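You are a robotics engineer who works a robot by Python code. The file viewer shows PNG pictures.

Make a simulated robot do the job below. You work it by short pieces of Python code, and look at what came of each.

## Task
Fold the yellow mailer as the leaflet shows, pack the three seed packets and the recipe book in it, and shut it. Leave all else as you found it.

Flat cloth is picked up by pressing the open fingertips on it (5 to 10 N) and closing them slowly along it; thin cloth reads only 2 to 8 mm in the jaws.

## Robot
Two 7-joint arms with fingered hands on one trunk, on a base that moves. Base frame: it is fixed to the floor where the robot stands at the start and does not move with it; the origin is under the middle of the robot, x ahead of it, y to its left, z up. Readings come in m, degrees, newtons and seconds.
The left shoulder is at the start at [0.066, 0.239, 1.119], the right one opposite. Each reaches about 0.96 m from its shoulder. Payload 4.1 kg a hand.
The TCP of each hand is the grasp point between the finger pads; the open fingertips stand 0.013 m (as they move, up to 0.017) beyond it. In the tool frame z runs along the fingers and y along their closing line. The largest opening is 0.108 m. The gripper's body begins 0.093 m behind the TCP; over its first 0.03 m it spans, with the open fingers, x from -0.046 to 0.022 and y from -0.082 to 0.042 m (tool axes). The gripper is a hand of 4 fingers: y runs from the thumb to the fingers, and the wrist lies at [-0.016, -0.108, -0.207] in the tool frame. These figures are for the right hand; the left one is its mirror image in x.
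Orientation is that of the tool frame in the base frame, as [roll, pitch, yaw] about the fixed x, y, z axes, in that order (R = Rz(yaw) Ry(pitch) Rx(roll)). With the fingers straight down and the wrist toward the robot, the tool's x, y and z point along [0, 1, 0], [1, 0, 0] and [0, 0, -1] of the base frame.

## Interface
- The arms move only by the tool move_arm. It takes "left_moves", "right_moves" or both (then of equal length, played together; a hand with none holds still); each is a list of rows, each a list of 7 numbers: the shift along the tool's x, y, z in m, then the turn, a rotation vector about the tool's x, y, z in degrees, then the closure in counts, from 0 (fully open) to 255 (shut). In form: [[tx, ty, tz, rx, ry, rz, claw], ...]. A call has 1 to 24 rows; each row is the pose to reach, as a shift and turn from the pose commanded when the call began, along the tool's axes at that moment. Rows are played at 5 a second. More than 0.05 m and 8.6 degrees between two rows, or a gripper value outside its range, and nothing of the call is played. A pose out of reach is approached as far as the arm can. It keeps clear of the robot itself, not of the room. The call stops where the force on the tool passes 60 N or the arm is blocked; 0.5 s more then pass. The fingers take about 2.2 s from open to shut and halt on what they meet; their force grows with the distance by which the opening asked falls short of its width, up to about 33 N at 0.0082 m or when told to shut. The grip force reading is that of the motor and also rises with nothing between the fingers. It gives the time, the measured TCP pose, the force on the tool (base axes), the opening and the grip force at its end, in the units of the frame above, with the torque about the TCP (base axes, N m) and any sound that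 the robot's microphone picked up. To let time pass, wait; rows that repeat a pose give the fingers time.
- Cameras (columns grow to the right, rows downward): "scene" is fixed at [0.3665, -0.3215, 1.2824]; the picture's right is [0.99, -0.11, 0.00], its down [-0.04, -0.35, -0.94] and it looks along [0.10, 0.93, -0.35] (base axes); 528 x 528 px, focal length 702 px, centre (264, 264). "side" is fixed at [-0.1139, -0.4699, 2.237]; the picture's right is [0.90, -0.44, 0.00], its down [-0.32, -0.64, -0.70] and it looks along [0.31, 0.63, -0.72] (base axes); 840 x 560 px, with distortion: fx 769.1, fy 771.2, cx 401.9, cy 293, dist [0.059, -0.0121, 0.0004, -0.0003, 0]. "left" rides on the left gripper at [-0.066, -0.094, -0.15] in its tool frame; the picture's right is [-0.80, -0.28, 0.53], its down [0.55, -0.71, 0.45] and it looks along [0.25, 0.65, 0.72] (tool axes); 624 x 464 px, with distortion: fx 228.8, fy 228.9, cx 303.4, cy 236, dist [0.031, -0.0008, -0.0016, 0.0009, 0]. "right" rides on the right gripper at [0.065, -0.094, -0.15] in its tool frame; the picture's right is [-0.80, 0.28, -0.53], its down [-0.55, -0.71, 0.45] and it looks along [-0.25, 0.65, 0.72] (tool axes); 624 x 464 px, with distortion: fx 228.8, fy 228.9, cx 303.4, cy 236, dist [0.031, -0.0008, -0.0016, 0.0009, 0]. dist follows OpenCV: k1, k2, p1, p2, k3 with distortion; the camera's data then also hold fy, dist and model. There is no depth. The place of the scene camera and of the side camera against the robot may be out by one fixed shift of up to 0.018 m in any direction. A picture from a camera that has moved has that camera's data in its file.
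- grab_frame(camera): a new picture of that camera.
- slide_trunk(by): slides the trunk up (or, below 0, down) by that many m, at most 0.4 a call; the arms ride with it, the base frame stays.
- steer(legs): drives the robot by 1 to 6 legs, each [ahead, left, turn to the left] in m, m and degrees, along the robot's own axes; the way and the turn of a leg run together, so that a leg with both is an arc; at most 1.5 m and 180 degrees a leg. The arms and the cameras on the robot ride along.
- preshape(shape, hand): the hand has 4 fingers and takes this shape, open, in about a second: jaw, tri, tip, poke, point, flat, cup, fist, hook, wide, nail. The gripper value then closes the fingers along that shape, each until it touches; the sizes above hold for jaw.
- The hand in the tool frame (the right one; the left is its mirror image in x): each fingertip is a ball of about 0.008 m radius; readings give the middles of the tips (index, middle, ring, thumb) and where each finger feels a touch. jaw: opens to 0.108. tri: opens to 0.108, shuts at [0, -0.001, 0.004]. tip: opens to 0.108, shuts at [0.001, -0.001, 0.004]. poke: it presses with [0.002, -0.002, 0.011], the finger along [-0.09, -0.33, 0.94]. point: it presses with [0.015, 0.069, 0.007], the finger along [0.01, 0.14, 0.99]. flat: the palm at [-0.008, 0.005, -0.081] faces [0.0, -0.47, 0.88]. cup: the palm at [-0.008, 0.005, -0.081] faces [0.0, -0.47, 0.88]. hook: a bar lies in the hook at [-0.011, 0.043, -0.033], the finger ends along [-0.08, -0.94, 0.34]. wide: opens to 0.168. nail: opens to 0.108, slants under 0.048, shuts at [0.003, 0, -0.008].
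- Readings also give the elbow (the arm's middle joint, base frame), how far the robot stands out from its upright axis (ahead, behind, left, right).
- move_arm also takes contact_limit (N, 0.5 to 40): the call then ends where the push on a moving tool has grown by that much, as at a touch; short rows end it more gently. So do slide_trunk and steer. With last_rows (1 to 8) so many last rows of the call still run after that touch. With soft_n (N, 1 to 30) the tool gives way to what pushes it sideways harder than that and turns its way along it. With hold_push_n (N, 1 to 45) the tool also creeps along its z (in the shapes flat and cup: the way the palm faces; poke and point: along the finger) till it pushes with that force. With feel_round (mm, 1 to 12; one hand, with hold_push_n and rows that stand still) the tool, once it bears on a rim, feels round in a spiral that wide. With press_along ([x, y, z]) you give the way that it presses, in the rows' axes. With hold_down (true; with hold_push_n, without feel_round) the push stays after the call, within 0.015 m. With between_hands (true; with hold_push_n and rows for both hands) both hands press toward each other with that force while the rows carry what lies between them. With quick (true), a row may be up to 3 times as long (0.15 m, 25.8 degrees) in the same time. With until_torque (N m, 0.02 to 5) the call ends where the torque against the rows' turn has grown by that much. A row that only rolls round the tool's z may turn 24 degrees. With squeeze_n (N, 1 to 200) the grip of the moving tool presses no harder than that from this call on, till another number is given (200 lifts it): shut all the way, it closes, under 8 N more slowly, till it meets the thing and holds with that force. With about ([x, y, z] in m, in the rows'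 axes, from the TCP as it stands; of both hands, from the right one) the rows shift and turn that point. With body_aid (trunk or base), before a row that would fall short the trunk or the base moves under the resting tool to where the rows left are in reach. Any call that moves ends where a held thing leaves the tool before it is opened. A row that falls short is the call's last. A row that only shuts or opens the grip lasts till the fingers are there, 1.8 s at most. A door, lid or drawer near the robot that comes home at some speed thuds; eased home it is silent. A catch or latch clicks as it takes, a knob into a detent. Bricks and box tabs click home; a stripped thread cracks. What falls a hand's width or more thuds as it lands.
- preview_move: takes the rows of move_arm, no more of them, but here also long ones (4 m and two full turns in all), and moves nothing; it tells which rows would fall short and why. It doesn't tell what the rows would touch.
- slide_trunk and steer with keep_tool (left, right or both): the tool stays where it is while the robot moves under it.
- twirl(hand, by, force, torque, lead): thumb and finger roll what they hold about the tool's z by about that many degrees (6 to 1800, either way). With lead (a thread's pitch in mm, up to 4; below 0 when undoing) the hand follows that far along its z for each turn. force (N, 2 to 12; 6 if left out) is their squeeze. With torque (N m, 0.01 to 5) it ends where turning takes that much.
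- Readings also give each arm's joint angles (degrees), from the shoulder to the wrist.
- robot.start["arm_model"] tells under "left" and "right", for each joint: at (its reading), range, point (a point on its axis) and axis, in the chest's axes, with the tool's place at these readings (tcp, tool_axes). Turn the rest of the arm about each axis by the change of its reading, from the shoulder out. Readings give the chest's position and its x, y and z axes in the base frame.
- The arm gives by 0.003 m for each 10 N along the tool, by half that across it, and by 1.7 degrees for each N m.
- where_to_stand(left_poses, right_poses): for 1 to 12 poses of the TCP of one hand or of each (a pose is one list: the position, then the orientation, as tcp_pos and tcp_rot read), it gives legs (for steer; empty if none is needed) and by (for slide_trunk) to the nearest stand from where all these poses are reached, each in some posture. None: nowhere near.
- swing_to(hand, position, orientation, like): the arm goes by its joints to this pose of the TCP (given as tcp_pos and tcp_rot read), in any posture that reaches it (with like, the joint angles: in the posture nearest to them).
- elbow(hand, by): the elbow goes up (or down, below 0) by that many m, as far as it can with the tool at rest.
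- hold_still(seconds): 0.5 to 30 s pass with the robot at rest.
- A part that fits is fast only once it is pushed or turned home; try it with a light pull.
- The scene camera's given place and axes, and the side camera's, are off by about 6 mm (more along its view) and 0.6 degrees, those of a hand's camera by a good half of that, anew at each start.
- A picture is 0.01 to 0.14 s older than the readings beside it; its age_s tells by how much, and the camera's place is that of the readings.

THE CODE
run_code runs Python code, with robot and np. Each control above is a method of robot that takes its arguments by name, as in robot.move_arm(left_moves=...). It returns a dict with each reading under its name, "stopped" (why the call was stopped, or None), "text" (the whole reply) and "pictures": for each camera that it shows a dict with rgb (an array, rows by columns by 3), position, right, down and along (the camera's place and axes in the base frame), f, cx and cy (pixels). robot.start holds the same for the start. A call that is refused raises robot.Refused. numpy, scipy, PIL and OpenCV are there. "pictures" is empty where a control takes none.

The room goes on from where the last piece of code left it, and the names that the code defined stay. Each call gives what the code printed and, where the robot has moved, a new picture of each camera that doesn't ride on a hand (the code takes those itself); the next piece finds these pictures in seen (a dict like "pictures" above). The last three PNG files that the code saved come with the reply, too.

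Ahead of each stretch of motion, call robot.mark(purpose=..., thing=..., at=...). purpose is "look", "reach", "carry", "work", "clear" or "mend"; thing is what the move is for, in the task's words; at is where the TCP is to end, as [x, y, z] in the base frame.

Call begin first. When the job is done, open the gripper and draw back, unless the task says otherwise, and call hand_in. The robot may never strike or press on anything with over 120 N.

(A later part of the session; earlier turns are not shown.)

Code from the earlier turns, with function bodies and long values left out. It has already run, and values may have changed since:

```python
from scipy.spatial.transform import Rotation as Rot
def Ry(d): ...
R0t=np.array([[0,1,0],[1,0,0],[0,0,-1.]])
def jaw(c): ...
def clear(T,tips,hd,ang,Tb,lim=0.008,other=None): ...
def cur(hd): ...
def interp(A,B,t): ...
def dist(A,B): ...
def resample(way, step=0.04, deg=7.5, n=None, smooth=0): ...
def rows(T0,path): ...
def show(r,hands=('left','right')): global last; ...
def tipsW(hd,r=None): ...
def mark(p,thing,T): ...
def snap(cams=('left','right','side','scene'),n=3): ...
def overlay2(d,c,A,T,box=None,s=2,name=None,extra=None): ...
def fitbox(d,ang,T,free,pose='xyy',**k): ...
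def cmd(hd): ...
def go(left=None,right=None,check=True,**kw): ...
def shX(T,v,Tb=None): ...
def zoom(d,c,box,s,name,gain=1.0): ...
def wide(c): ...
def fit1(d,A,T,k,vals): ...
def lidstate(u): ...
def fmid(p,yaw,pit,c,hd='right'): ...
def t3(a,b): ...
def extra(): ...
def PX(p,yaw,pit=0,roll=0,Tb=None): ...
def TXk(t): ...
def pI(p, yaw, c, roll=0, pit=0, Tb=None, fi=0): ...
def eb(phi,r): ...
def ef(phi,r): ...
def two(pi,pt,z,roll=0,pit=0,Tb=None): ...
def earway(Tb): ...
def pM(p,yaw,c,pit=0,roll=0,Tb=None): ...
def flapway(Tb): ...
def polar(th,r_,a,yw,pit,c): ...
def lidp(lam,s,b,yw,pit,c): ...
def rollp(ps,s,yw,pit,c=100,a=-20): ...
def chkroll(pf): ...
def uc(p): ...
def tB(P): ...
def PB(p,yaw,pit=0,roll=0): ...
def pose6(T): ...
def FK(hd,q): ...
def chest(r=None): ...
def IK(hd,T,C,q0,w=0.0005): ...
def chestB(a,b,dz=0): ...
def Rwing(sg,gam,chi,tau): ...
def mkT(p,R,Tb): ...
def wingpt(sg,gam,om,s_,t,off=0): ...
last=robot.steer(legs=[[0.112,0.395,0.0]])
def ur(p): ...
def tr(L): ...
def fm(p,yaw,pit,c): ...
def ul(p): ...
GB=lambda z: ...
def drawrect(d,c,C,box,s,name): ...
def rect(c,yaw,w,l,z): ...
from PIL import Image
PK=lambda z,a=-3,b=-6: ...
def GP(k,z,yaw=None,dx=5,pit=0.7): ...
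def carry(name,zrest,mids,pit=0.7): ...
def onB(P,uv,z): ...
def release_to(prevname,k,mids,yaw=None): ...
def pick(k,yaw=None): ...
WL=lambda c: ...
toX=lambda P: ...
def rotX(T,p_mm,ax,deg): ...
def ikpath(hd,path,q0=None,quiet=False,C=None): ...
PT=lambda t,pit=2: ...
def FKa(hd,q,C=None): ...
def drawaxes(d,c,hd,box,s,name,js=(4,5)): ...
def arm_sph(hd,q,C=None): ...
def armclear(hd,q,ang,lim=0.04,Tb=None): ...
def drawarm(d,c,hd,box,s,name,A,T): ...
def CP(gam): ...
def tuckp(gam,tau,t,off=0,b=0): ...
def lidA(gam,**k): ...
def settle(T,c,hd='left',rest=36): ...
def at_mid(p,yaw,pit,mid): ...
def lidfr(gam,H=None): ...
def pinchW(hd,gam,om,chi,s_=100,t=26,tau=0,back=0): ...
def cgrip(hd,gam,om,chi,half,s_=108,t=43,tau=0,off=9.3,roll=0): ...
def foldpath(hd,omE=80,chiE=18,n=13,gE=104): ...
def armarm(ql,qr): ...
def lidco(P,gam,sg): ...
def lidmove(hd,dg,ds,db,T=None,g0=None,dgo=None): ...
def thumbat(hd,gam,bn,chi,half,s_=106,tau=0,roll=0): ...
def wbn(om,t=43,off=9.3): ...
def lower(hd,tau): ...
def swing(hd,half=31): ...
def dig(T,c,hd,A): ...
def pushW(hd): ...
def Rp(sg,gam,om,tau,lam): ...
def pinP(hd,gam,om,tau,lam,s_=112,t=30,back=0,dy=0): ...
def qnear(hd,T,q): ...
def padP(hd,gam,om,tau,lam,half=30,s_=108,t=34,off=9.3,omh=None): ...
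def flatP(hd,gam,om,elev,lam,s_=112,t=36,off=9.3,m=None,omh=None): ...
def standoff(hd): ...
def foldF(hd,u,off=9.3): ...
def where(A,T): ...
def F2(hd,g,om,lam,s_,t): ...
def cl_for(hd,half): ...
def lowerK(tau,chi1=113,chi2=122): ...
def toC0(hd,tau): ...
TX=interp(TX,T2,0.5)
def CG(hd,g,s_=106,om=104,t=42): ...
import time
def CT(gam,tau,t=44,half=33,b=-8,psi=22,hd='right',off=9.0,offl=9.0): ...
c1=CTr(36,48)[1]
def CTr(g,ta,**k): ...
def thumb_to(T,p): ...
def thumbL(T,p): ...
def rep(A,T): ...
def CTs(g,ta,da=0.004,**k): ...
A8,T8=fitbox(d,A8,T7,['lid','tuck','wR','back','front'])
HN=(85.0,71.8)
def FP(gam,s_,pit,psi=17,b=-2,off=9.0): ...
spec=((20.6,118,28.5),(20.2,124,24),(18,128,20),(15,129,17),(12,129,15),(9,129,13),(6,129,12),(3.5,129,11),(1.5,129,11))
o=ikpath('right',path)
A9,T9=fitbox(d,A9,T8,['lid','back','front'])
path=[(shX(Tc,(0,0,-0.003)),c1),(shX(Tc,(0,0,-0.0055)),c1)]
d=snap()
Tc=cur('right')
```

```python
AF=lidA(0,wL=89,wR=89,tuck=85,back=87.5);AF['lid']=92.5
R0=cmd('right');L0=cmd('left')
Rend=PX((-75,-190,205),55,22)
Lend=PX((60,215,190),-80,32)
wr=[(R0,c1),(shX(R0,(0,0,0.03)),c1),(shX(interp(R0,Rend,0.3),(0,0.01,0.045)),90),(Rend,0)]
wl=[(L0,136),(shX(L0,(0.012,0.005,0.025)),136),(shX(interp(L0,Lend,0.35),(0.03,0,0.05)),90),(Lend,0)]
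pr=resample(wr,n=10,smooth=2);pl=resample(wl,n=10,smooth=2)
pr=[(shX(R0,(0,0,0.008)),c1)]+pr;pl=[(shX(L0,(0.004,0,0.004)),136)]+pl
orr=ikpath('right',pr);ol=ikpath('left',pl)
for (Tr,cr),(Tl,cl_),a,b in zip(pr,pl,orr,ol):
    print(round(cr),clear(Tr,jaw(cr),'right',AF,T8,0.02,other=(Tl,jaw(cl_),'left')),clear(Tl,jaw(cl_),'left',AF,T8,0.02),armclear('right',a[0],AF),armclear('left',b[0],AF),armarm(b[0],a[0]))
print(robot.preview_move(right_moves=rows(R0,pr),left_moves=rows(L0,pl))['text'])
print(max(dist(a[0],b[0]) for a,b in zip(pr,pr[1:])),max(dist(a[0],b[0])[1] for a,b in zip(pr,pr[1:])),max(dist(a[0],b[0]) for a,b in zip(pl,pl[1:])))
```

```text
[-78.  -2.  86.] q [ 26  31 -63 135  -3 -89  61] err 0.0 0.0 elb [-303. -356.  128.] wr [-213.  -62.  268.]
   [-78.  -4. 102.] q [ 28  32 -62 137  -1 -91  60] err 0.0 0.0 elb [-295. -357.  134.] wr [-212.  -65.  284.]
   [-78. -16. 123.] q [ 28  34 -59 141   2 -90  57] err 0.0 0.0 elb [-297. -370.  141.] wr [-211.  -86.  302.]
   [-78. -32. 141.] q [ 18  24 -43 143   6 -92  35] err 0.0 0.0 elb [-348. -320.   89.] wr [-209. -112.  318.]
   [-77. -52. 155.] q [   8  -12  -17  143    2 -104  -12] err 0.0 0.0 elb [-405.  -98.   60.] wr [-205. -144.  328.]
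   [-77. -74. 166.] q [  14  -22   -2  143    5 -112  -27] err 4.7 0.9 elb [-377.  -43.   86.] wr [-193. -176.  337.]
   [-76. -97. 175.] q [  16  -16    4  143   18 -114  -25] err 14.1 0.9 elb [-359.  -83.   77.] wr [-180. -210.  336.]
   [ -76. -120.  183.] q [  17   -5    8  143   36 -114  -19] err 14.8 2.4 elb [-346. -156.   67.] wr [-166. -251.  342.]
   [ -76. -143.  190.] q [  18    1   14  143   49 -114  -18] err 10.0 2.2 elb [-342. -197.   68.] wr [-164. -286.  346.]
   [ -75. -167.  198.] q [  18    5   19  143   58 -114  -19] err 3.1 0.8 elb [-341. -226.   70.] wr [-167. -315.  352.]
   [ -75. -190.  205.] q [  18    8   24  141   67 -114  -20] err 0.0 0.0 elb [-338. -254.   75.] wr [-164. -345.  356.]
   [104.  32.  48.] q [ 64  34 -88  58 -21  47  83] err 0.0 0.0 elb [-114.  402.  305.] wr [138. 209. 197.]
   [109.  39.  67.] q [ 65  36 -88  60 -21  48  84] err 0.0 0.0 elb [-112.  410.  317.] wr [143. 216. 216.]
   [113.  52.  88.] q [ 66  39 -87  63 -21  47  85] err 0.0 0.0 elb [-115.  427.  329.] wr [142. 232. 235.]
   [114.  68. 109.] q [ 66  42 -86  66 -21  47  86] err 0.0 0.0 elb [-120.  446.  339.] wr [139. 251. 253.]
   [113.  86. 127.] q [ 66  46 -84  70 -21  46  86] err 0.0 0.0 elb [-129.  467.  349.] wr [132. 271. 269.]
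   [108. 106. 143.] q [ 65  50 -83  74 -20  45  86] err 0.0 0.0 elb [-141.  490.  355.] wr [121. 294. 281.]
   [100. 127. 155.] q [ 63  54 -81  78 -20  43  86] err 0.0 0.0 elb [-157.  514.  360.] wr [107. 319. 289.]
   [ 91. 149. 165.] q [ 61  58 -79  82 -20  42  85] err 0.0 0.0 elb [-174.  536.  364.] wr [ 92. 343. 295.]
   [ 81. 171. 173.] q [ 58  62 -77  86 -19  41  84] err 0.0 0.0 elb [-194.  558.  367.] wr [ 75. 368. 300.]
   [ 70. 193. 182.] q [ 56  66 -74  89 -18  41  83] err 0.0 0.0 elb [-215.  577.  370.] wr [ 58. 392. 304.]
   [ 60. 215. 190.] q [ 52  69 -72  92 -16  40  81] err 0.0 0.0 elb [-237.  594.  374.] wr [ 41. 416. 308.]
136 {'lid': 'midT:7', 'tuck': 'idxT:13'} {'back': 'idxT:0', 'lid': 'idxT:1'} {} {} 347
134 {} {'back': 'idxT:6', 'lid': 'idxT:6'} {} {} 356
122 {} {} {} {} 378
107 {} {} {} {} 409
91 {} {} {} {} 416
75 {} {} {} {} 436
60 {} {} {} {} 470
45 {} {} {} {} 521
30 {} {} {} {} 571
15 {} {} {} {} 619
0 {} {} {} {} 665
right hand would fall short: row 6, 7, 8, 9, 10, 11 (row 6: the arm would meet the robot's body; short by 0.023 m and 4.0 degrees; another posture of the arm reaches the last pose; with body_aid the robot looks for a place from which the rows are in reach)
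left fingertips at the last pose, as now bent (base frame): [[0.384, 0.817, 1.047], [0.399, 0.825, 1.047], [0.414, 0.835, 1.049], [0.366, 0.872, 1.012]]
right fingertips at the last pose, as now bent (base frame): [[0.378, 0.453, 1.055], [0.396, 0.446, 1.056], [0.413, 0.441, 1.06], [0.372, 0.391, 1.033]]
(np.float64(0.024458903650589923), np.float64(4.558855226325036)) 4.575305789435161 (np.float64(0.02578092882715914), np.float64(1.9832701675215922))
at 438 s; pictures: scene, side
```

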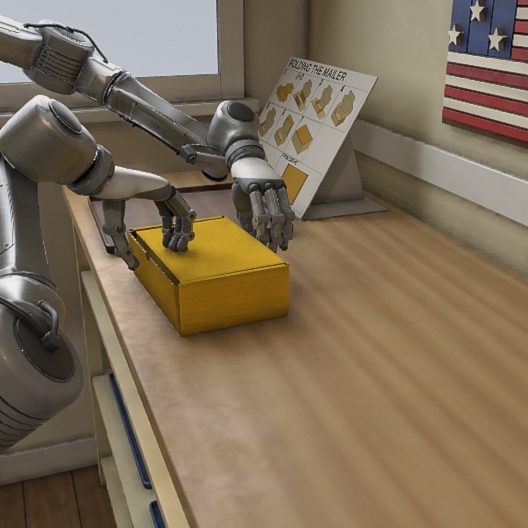

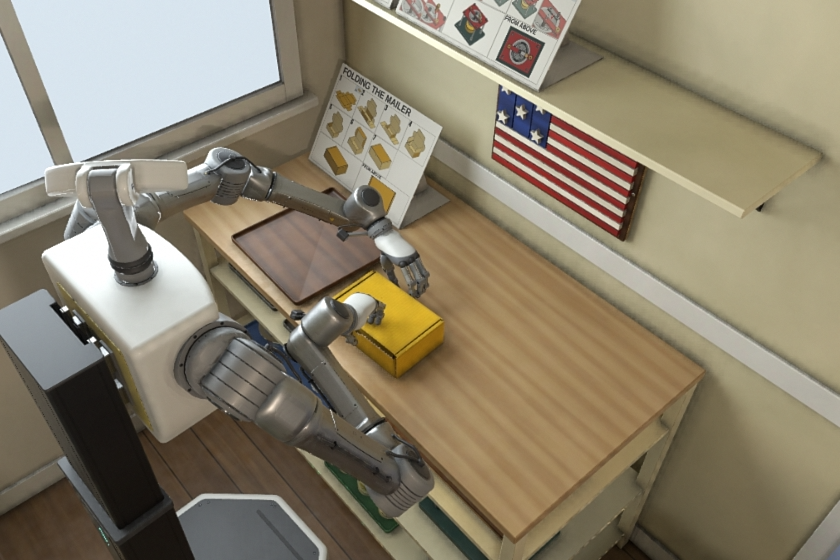

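```python
Rend=PX((-20,-205,200),68,42)
wr=[(R0,c1),(shX(R0,(0.002,0,0.03)),c1),(shX(interp(R0,Rend,0.3),(0.005,0.01,0.04)),90),(Rend,0)]
pr=[(shX(R0,(0,0,0.008)),c1)]+resample(wr,n=10,smooth=2)
orr=ikpath('right',pr)
for (Tr,cr),(Tl,cl_),a,b in zip(pr,pl,orr,ol):
    print(round(cr),clear(Tr,jaw(cr),'right',AF,T8,0.02,other=(Tl,jaw(cl_),'left')),armclear('right',a[0],AF),armarm(b[0],a[0]))
print(robot.preview_move(right_moves=rows(R0,pr),left_moves=rows(L0,pl))['text'])
print(max(dist(a[0],b[0]) for a,b in zip(pr,pr[1:])),max(dist(a[0],b[0])[1] for a,b in zip(pr,pr[1:])))
```

```text
[-78.  -2.  86.] q [ 26  31 -63 135  -3 -89  61] err 0.0 0.0 elb [-303. -356.  128.] wr [-213.  -62.  268.]
   [-74.  -9. 110.] q [ 28  33 -61 138   0 -89  59] err 0.0 0.0 elb [-295. -366.  139.] wr [-209.  -75.  289.]
   [-66. -27. 130.] q [ 27  40 -57 141   5 -80  56] err 0.0 0.0 elb [-304. -403.  160.] wr [-202. -113.  300.]
   [-60. -46. 144.] q [ 25  46 -53 142   9 -69  53] err 0.0 0.0 elb [-321. -441.  183.] wr [-194. -151.  304.]
   [-53. -67. 155.] q [ 23  53 -49 142  15 -56  49] err 0.0 0.0 elb [-343. -476.  210.] wr [-184. -191.  305.]
   [-48. -90. 164.] q [ 21  61 -46 140  20 -43  45] err 0.0 0.0 elb [-363. -506.  244.] wr [-173. -231.  303.]
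   [ -42. -112.  172.] q [ 21  68 -45 137  27 -28  40] err 0.0 0.0 elb [-377. -531.  284.] wr [-159. -270.  299.]
   [ -36. -135.  179.] q [ 24  76 -50 134  33 -13  36] err 0.0 0.0 elb [-382. -549.  334.] wr [-144. -308.  295.]
   [ -31. -159.  186.] q [ 33  83 -63 128  33   5  35] err 0.0 0.0 elb [-375. -557.  388.] wr [-126. -345.  290.]
   [ -25. -182.  193.] q [ 41  86 -73 121  25  21  41] err 0.0 0.0 elb [-368. -557.  415.] wr [-108. -380.  286.]
   [ -20. -205.  200.] q [ 45  86 -78 113  20  34  45] err 0.0 0.0 elb [-362. -556.  422.] wr [ -87. -414.  281.]
136 {'lid': 'midT:7', 'tuck': 'idxT:13'} {} 347
131 {} {} 360
114 {} {} 389
98 {} {} 422
83 {} {} 461
69 {} {} 504
55 {} {} 550
41 {} {} 597
28 {} {} 645
14 {} {} 696
0 {} {} 746
every row is in reach
left fingertips at the last pose, as now bent (base frame): [[0.384, 0.817, 1.047], [0.399, 0.825, 1.047], [0.414, 0.835, 1.049], [0.366, 0.872, 1.012]]
right fingertips at the last pose, as now bent (base frame): [[0.427, 0.451, 1.06], [0.446, 0.448, 1.06], [0.464, 0.446, 1.065], [0.436, 0.401, 1.018]]
(np.float64(0.028357226758720957), np.float64(6.307322782381928)) 6.311709182678101
at 438 s; pictures: scene, side
```

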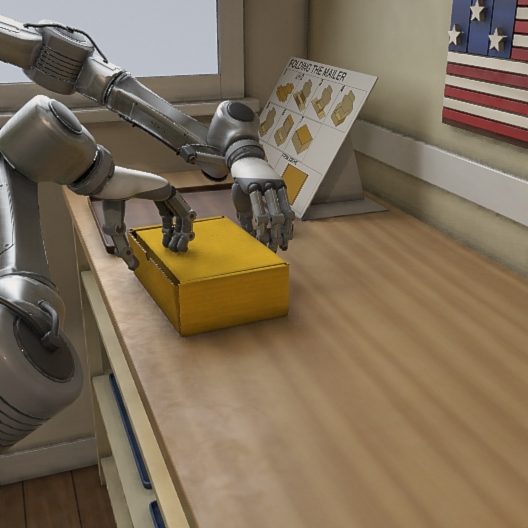

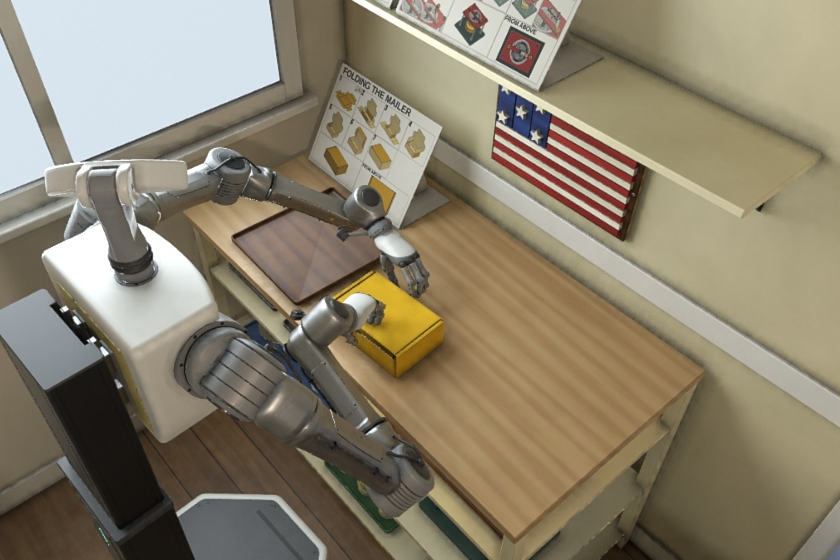

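```python
q0=np.array(last['right_joint angles'])
for p,yaw,pit in (((-10,-150,190),65,15),((0,-160,195),75,20),((-20,-140,190),60,8),((10,-150,195),60,15)):
    Rend=PX(p,yaw,pit)
    wr=[(R0,c1),(shX(R0,(0.003,0,0.03)),c1),(shX(interp(R0,Rend,0.35),(0.008,0.015,0.035)),90),(Rend,0)]
    pr_=[(shX(R0,(0,0,0.008)),c1)]+resample(wr,n=10,smooth=2)
    o=ikpath('right',pr_,quiet=True);Q=np.array([x[0] for x in o])
    print(p,yaw,pit,Q[-1].round(0),'max q4',Q[:,3].max().round(),'min q6',Q[:,5].min().round(),'elb',o[-1][3][3].round(0),robot.preview_move(right_moves=rows(R0,pr_))['text'][:40],max(dist(a[0],b[0])[1] for a,b in zip(pr_,pr_[1:])))
```

```text
(-10, -150, 190) 65 15 [ 39.  72. -41. 128.  87. -42. -10.] max q4 140.0 min q6 -91.0 elb [-317. -531.  354.] every row is in reach
right fingertips a 5.230144661963618
(0, -160, 195) 75 20 [ 38.  70. -36. 119. 109. -47. -35.] max q4 140.0 min q6 -89.0 elb [-312. -526.  345.] every row is in reach
right fingertips a 6.255789149662334
(-20, -140, 190) 60 8 [ 39.  68. -40. 132.  75. -54.   5.] max q4 141.0 min q6 -91.0 elb [-303. -518.  333.] every row is in reach
right fingertips a 4.751803493906394
(10, -150, 195) 60 15 [ 39.  70. -41. 127.  80. -43.  -2.] max q4 140.0 min q6 -91.0 elb [-310. -525.  345.] every row is in reach
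right fingertips a 4.776151740188845
at 438 s; pictures: scene, side
```

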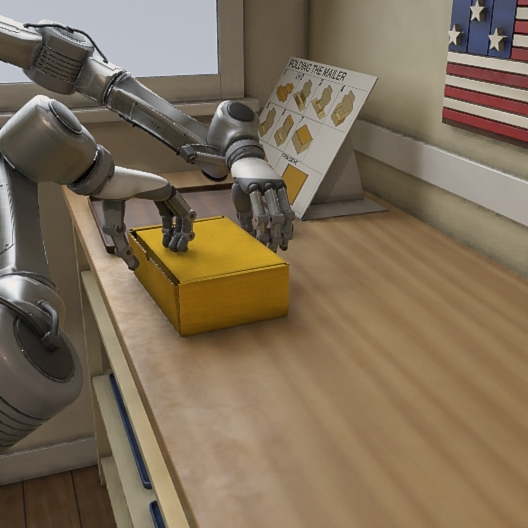

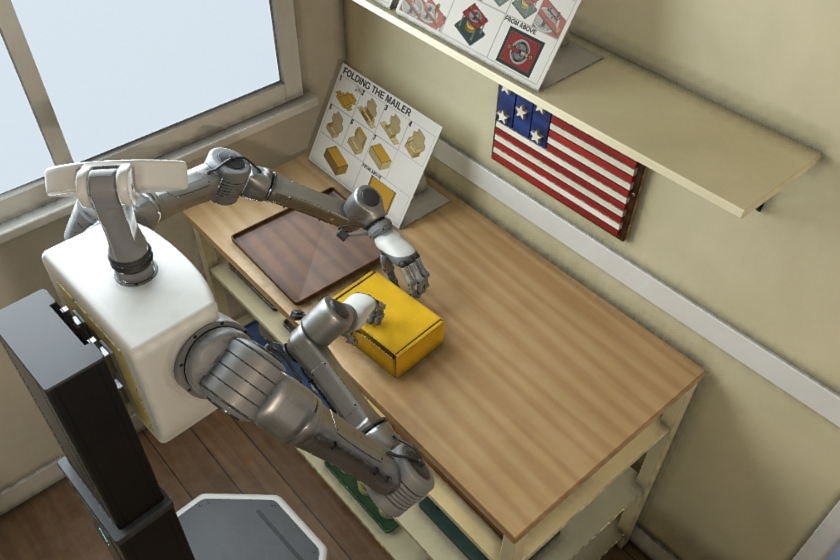

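```python
Rend=PX((0,-170,210),68,17);Lend=PX((70,195,205),-82,30)
wr=[(R0,c1),(shX(R0,(0.003,0,0.03)),c1),(shX(interp(R0,Rend,0.35),(0.008,0.015,0.035)),90),(Rend,0)]
wl=[(L0,136),(shX(L0,(0.012,0.005,0.025)),136),(shX(interp(L0,Lend,0.35),(0.03,0,0.05)),90),(Lend,0)]
pr=[(shX(R0,(0,0,0.008)),c1)]+resample(wr,n=10,smooth=2);pl=[(shX(L0,(0.004,0,0.004)),136)]+resample(wl,n=10,smooth=2)
print(robot.preview_move(right_moves=rows(R0,pr),left_moves=rows(L0,pl))['text'][:60])
mark('clear','draw back from the shut mailer',Rend)
r=go(right=pr[:3],left=pl[:3])
extra()
time.sleep(1.5)
d=snap()
Image.fromarray(np.hstack([d['left']['rgb'],d['right']['rgb']]).astype('u1')).save('c.png')
zoom(d,'scene',(100,160,340,360),4,'b.png')
```

```text
every row is in reach
left fingertips at the last pose, as n
t 439.6 stopped: None {"left joints allow a turn about the tool's z of": [50.0, -130.0], "right joints allow a turn about the tool's z of": [40.0, -310.0], 'stops so far': '1, the hardest at 62 N'}
  left B [108.4 302.   89.8] F [ 0.8  0.1 -0.1] M [0. 0. 0.] w 0.0541 g 0.0 q [ 66  39 -87  63 -21  47  86] elb [-0.1  0.7  0.3] {}
  right B [-66.7 232.  127.8] F [ 0.  -0.5 -0.6] M [-0. -0. -0.] w 0.0566 g 0.0 q [ 30  37 -58 140   8 -85  56] elb [-0.3 -0.1  0.2] {}
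['t: 439.6', 'stops so far: 1, the hardest at 62 N']
at 440 s; pictures: scene, side, c.png, b.png
```

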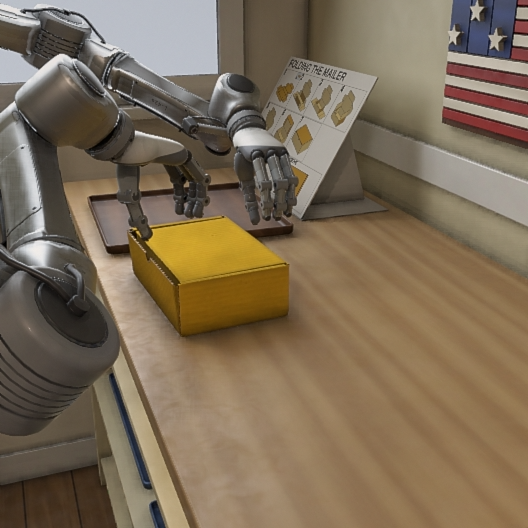

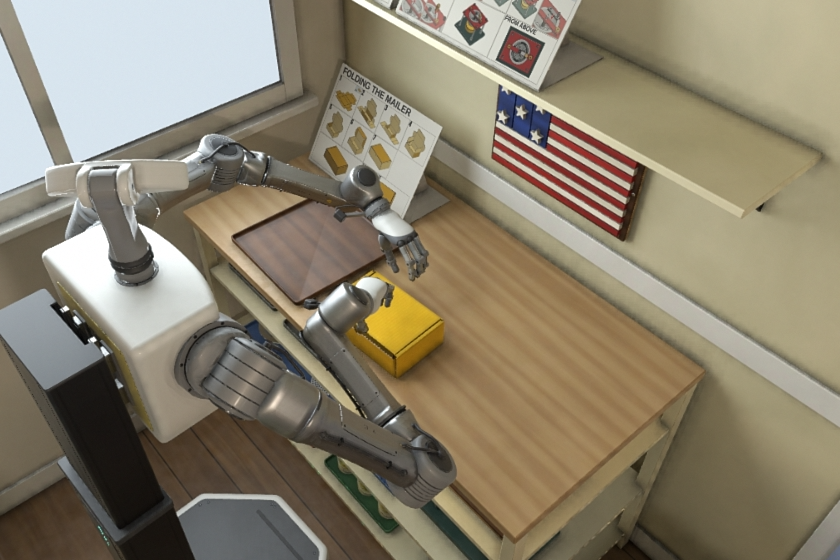

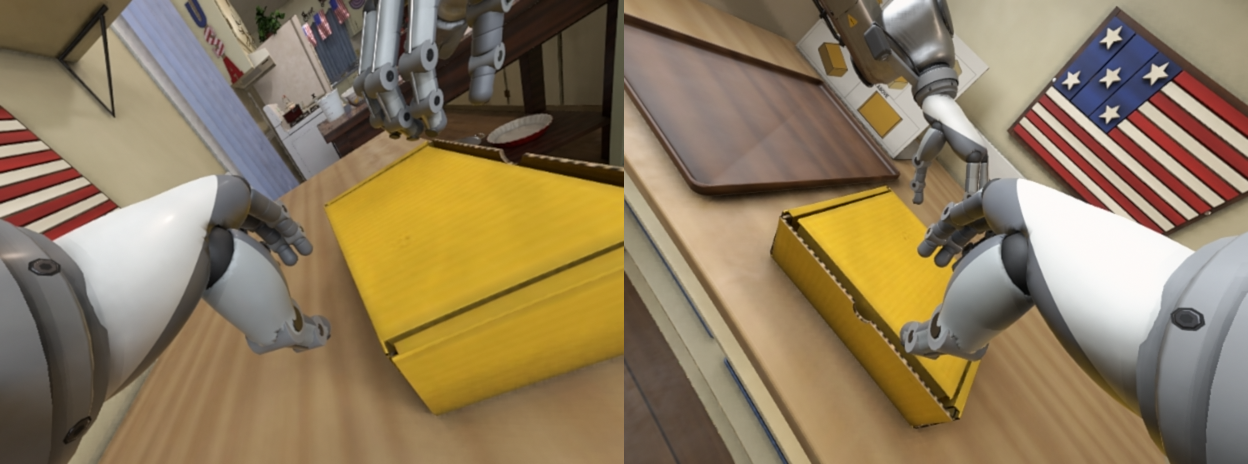

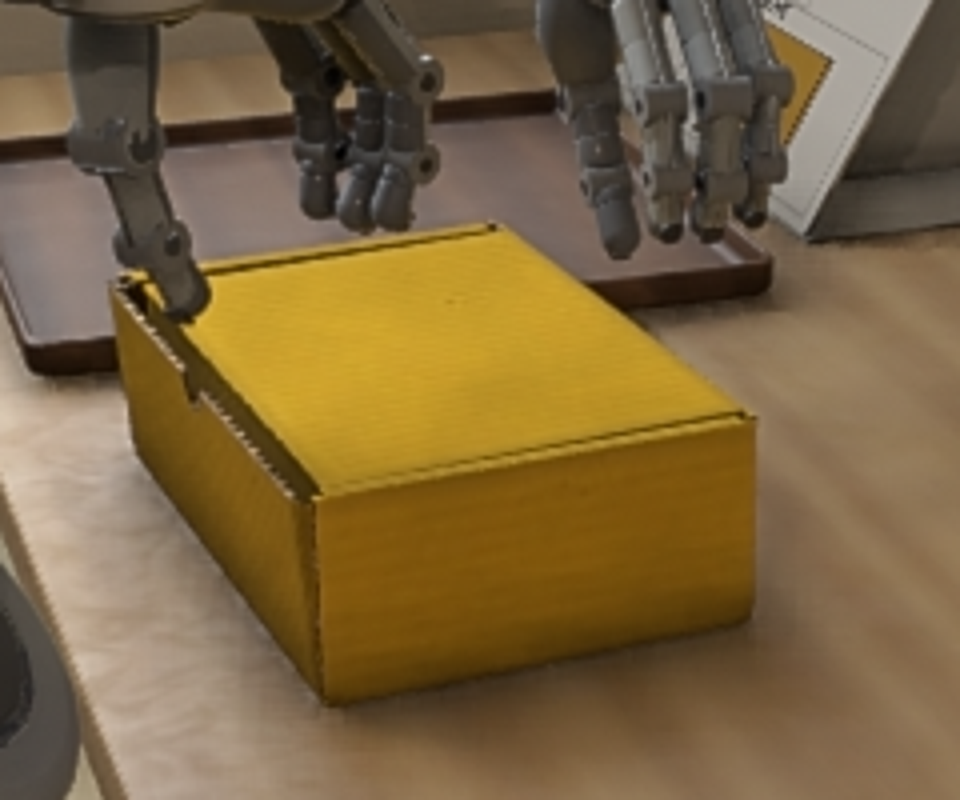

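```python
r=go(right=pr[3:],left=pl[3:])
extra()
time.sleep(0.8)
d1=snap()
r=show(robot.hold_still(seconds=6));extra()
d=snap()
Image.fromarray(np.hstack([d['left']['rgb'],d['right']['rgb']]).astype('u1')).save('c.png')
zoom(d,'scene',(100,160,340,360),4,'b.png')
df=np.abs(d['scene']['rgb'].astype(float)-d1['scene']['rgb'].astype(float)).mean(2)[200:345,120:300];print('change',df.mean(),df.max())
AF2,TF=fitbox(d,{**AF,'lid':93},TX,['lid','back','front']);rep(AF2,TF)
overlay2(d,'side',AF2,TF,(300,250,480,400),5,'a.png')
```

```text
t 442.4 stopped: None {"left joints allow a turn about the tool's z of": [300.0, -230.0], "right joints allow a turn about the tool's z of": [150.0, -180.0], 'stops so far': '1, the hardest at 62 N'}
  left B [ 59.9 445.  205.6] F [-0.1  0.3 -0.8] M [-0. -0. -0.] w 0.1048 g 0.1 q [ 58  68 -75  92 -19  41  86] elb [-0.2  0.8  0.4] {}
  right B [ -3.7  82.9 210.8] F [-0.5 -0.3  0.4] M [0. 0. 0.] w 0.1055 g 0.1 q [ 44  77 -44 125 103 -40 -23] elb [-0.3 -0.3  0.4] {}
['t: 442.4', 'stops so far: 1, the hardest at 62 N']
t 448.4 stopped: None {'left_mean force': [0.05, -0.04, -0.04], 'right_mean force': [-0.04, 0.04, 0.12], 'stops so far': '1, the hardest at 62 N'}
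  left B [ 59.9 445.  205.6] F [-0.5 -0.6  0.7] M [-0.  0. -0.] w 0.1048 g 0.0 q [ 58  68 -75  92 -19  41  86] elb [-0.2  0.8  0.4] {}
  right B [ -3.7  83.  210.8] F [ 0.2  0.2 -1.1] M [-0.  0. -0.] w 0.1055 g 0.0 q [ 44  77 -44 125 103 -40 -23] elb [-0.3 -0.3  0.4] {}
['t: 448.4', 'stops so far: 1, the hardest at 62 N']
change 0.5311877394636014 43.0
box [ -4.6 251.1   0. ] rpy [0.  0.  1.2] {'lid': (98.7, 0), 'back': (90.5, 0), 'front': (86.4, 134)} res 0.32
shift [1.1 0.2 0. ] [ 0.   0.  -0.1] gam -9.1 tau 85.0 hinge [76.8  0.1 71.8] crease [-70.9   0.3  48. ] tip [-66.    0.2 -20.1] front top [-79.8   0.3  71.7]
at 448 s; pictures: scene, side, c.png, b.png, a.png
```

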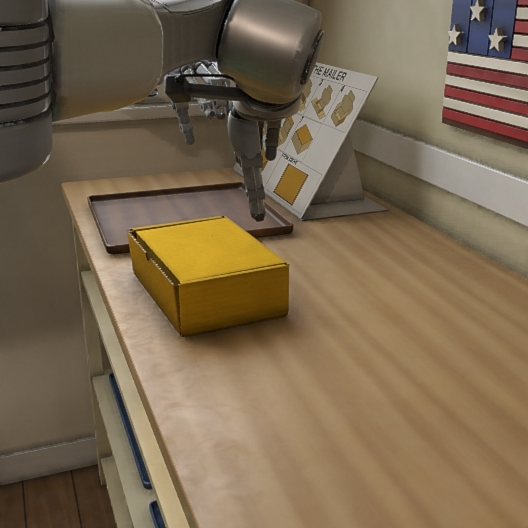

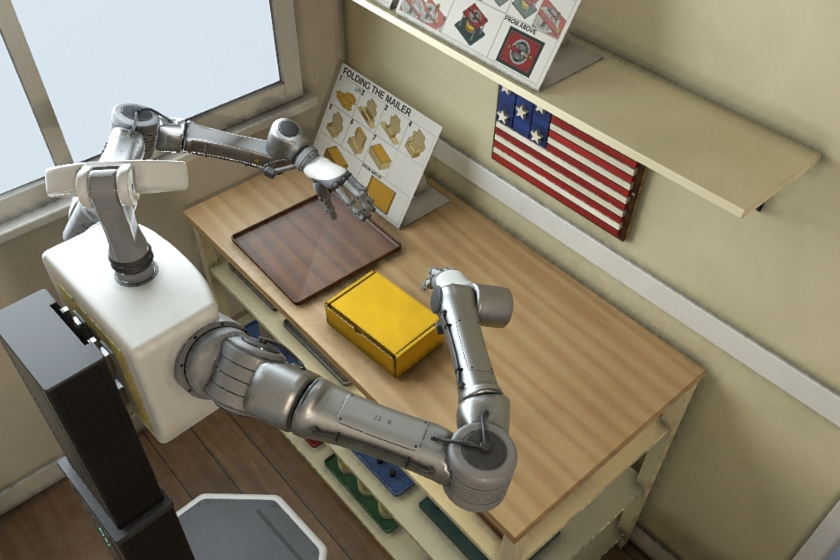

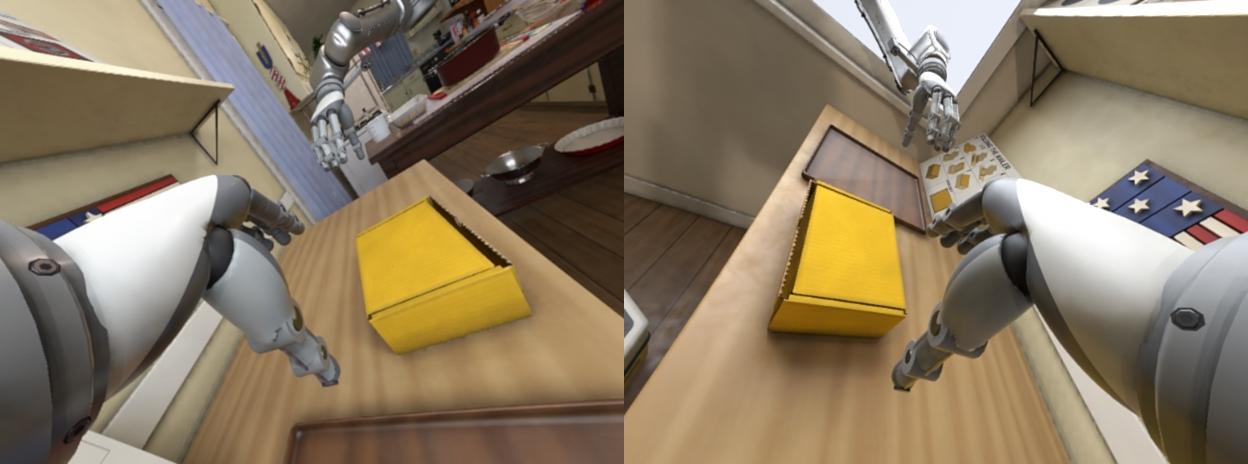

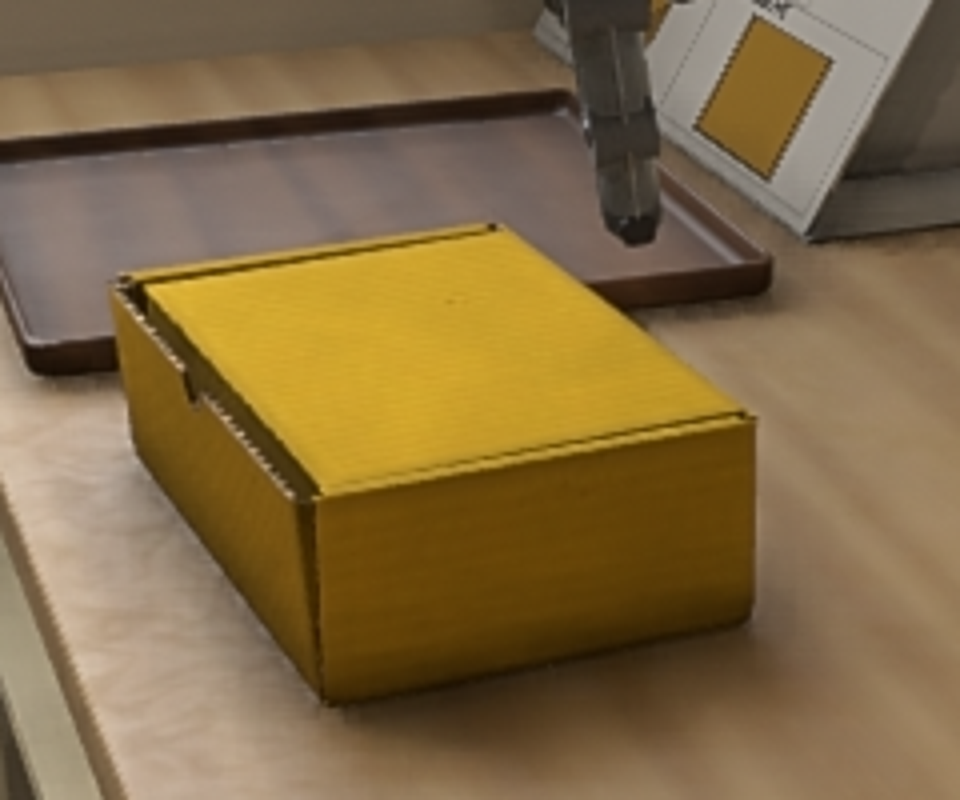

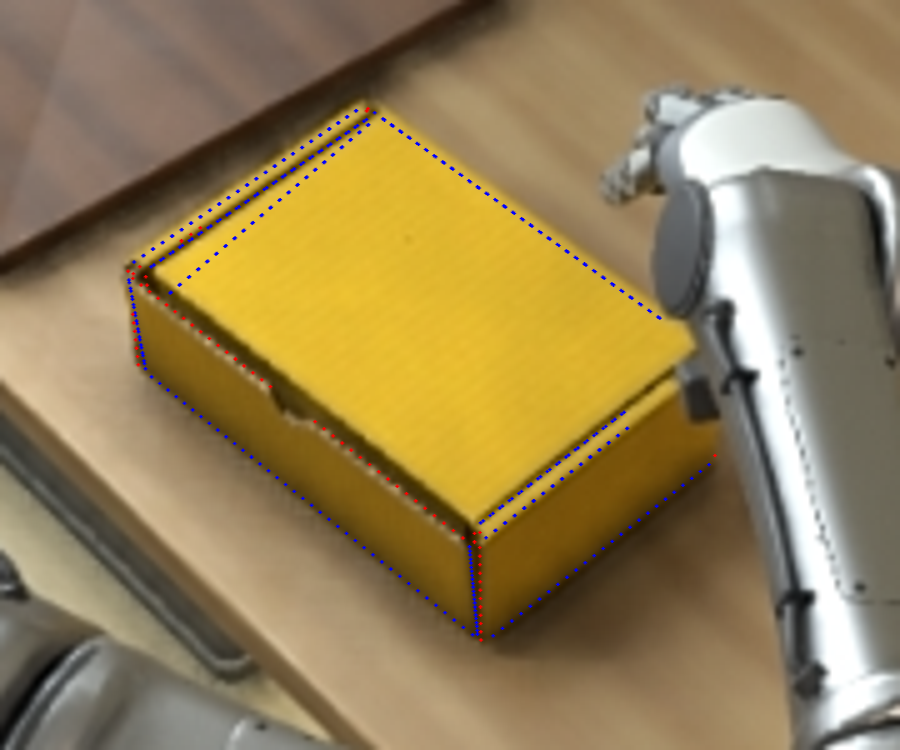

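```python
s0=robot.start['pictures']
Image.fromarray(np.vstack([s0['side']['rgb'][30:520,140:760],d['side']['rgb'][30:520,140:760]]).astype('u1')).resize((930,1470)).save('a.png')
Image.fromarray(np.hstack([s0['scene']['rgb'],d['scene']['rgb']]).astype('u1')).save('b.png')
df=np.abs(d['scene']['rgb'].astype(float)-d1['scene']['rgb'].astype(float)).mean(2)
print('change over the mailer',df[225:340,125:292].max(),'where largest',np.unravel_index(df[200:345,120:300].argmax(),(145,180)))
```

```text
change over the mailer 7.0 where largest (np.int64(15), np.int64(136))
at 448 s; pictures: a.png, b.png
```

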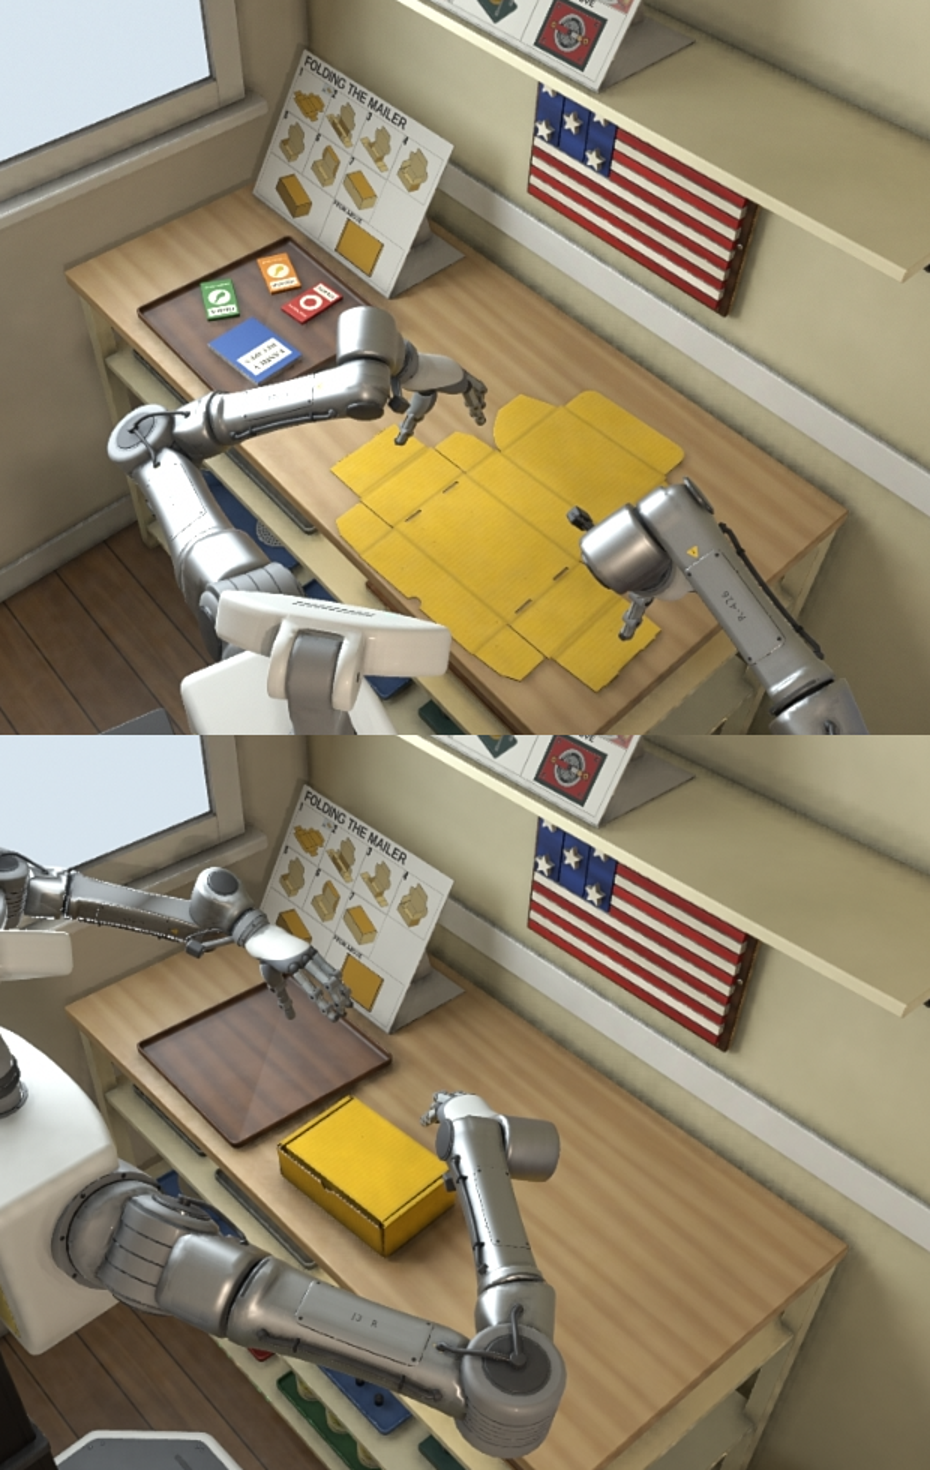

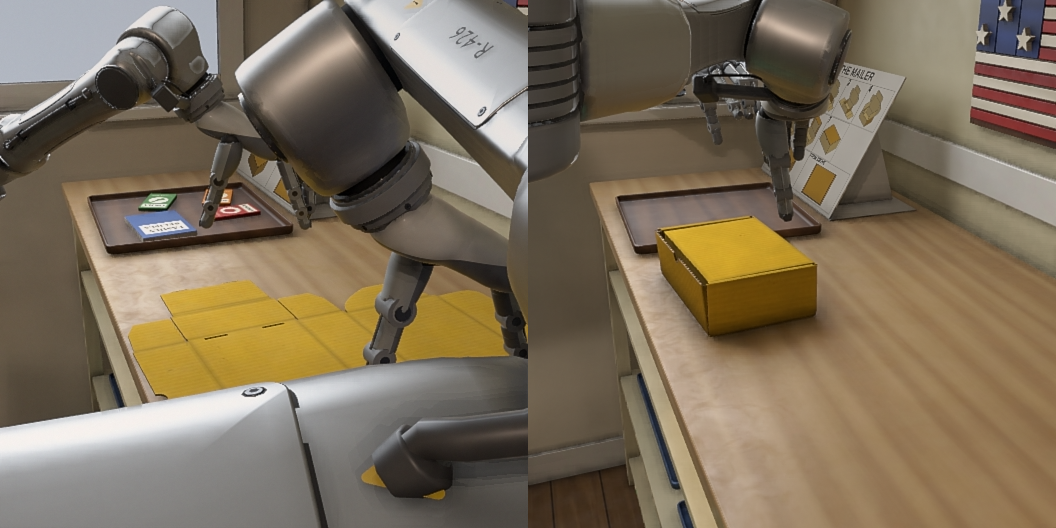

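Request:
hand_in()

```text
Handed in.
```

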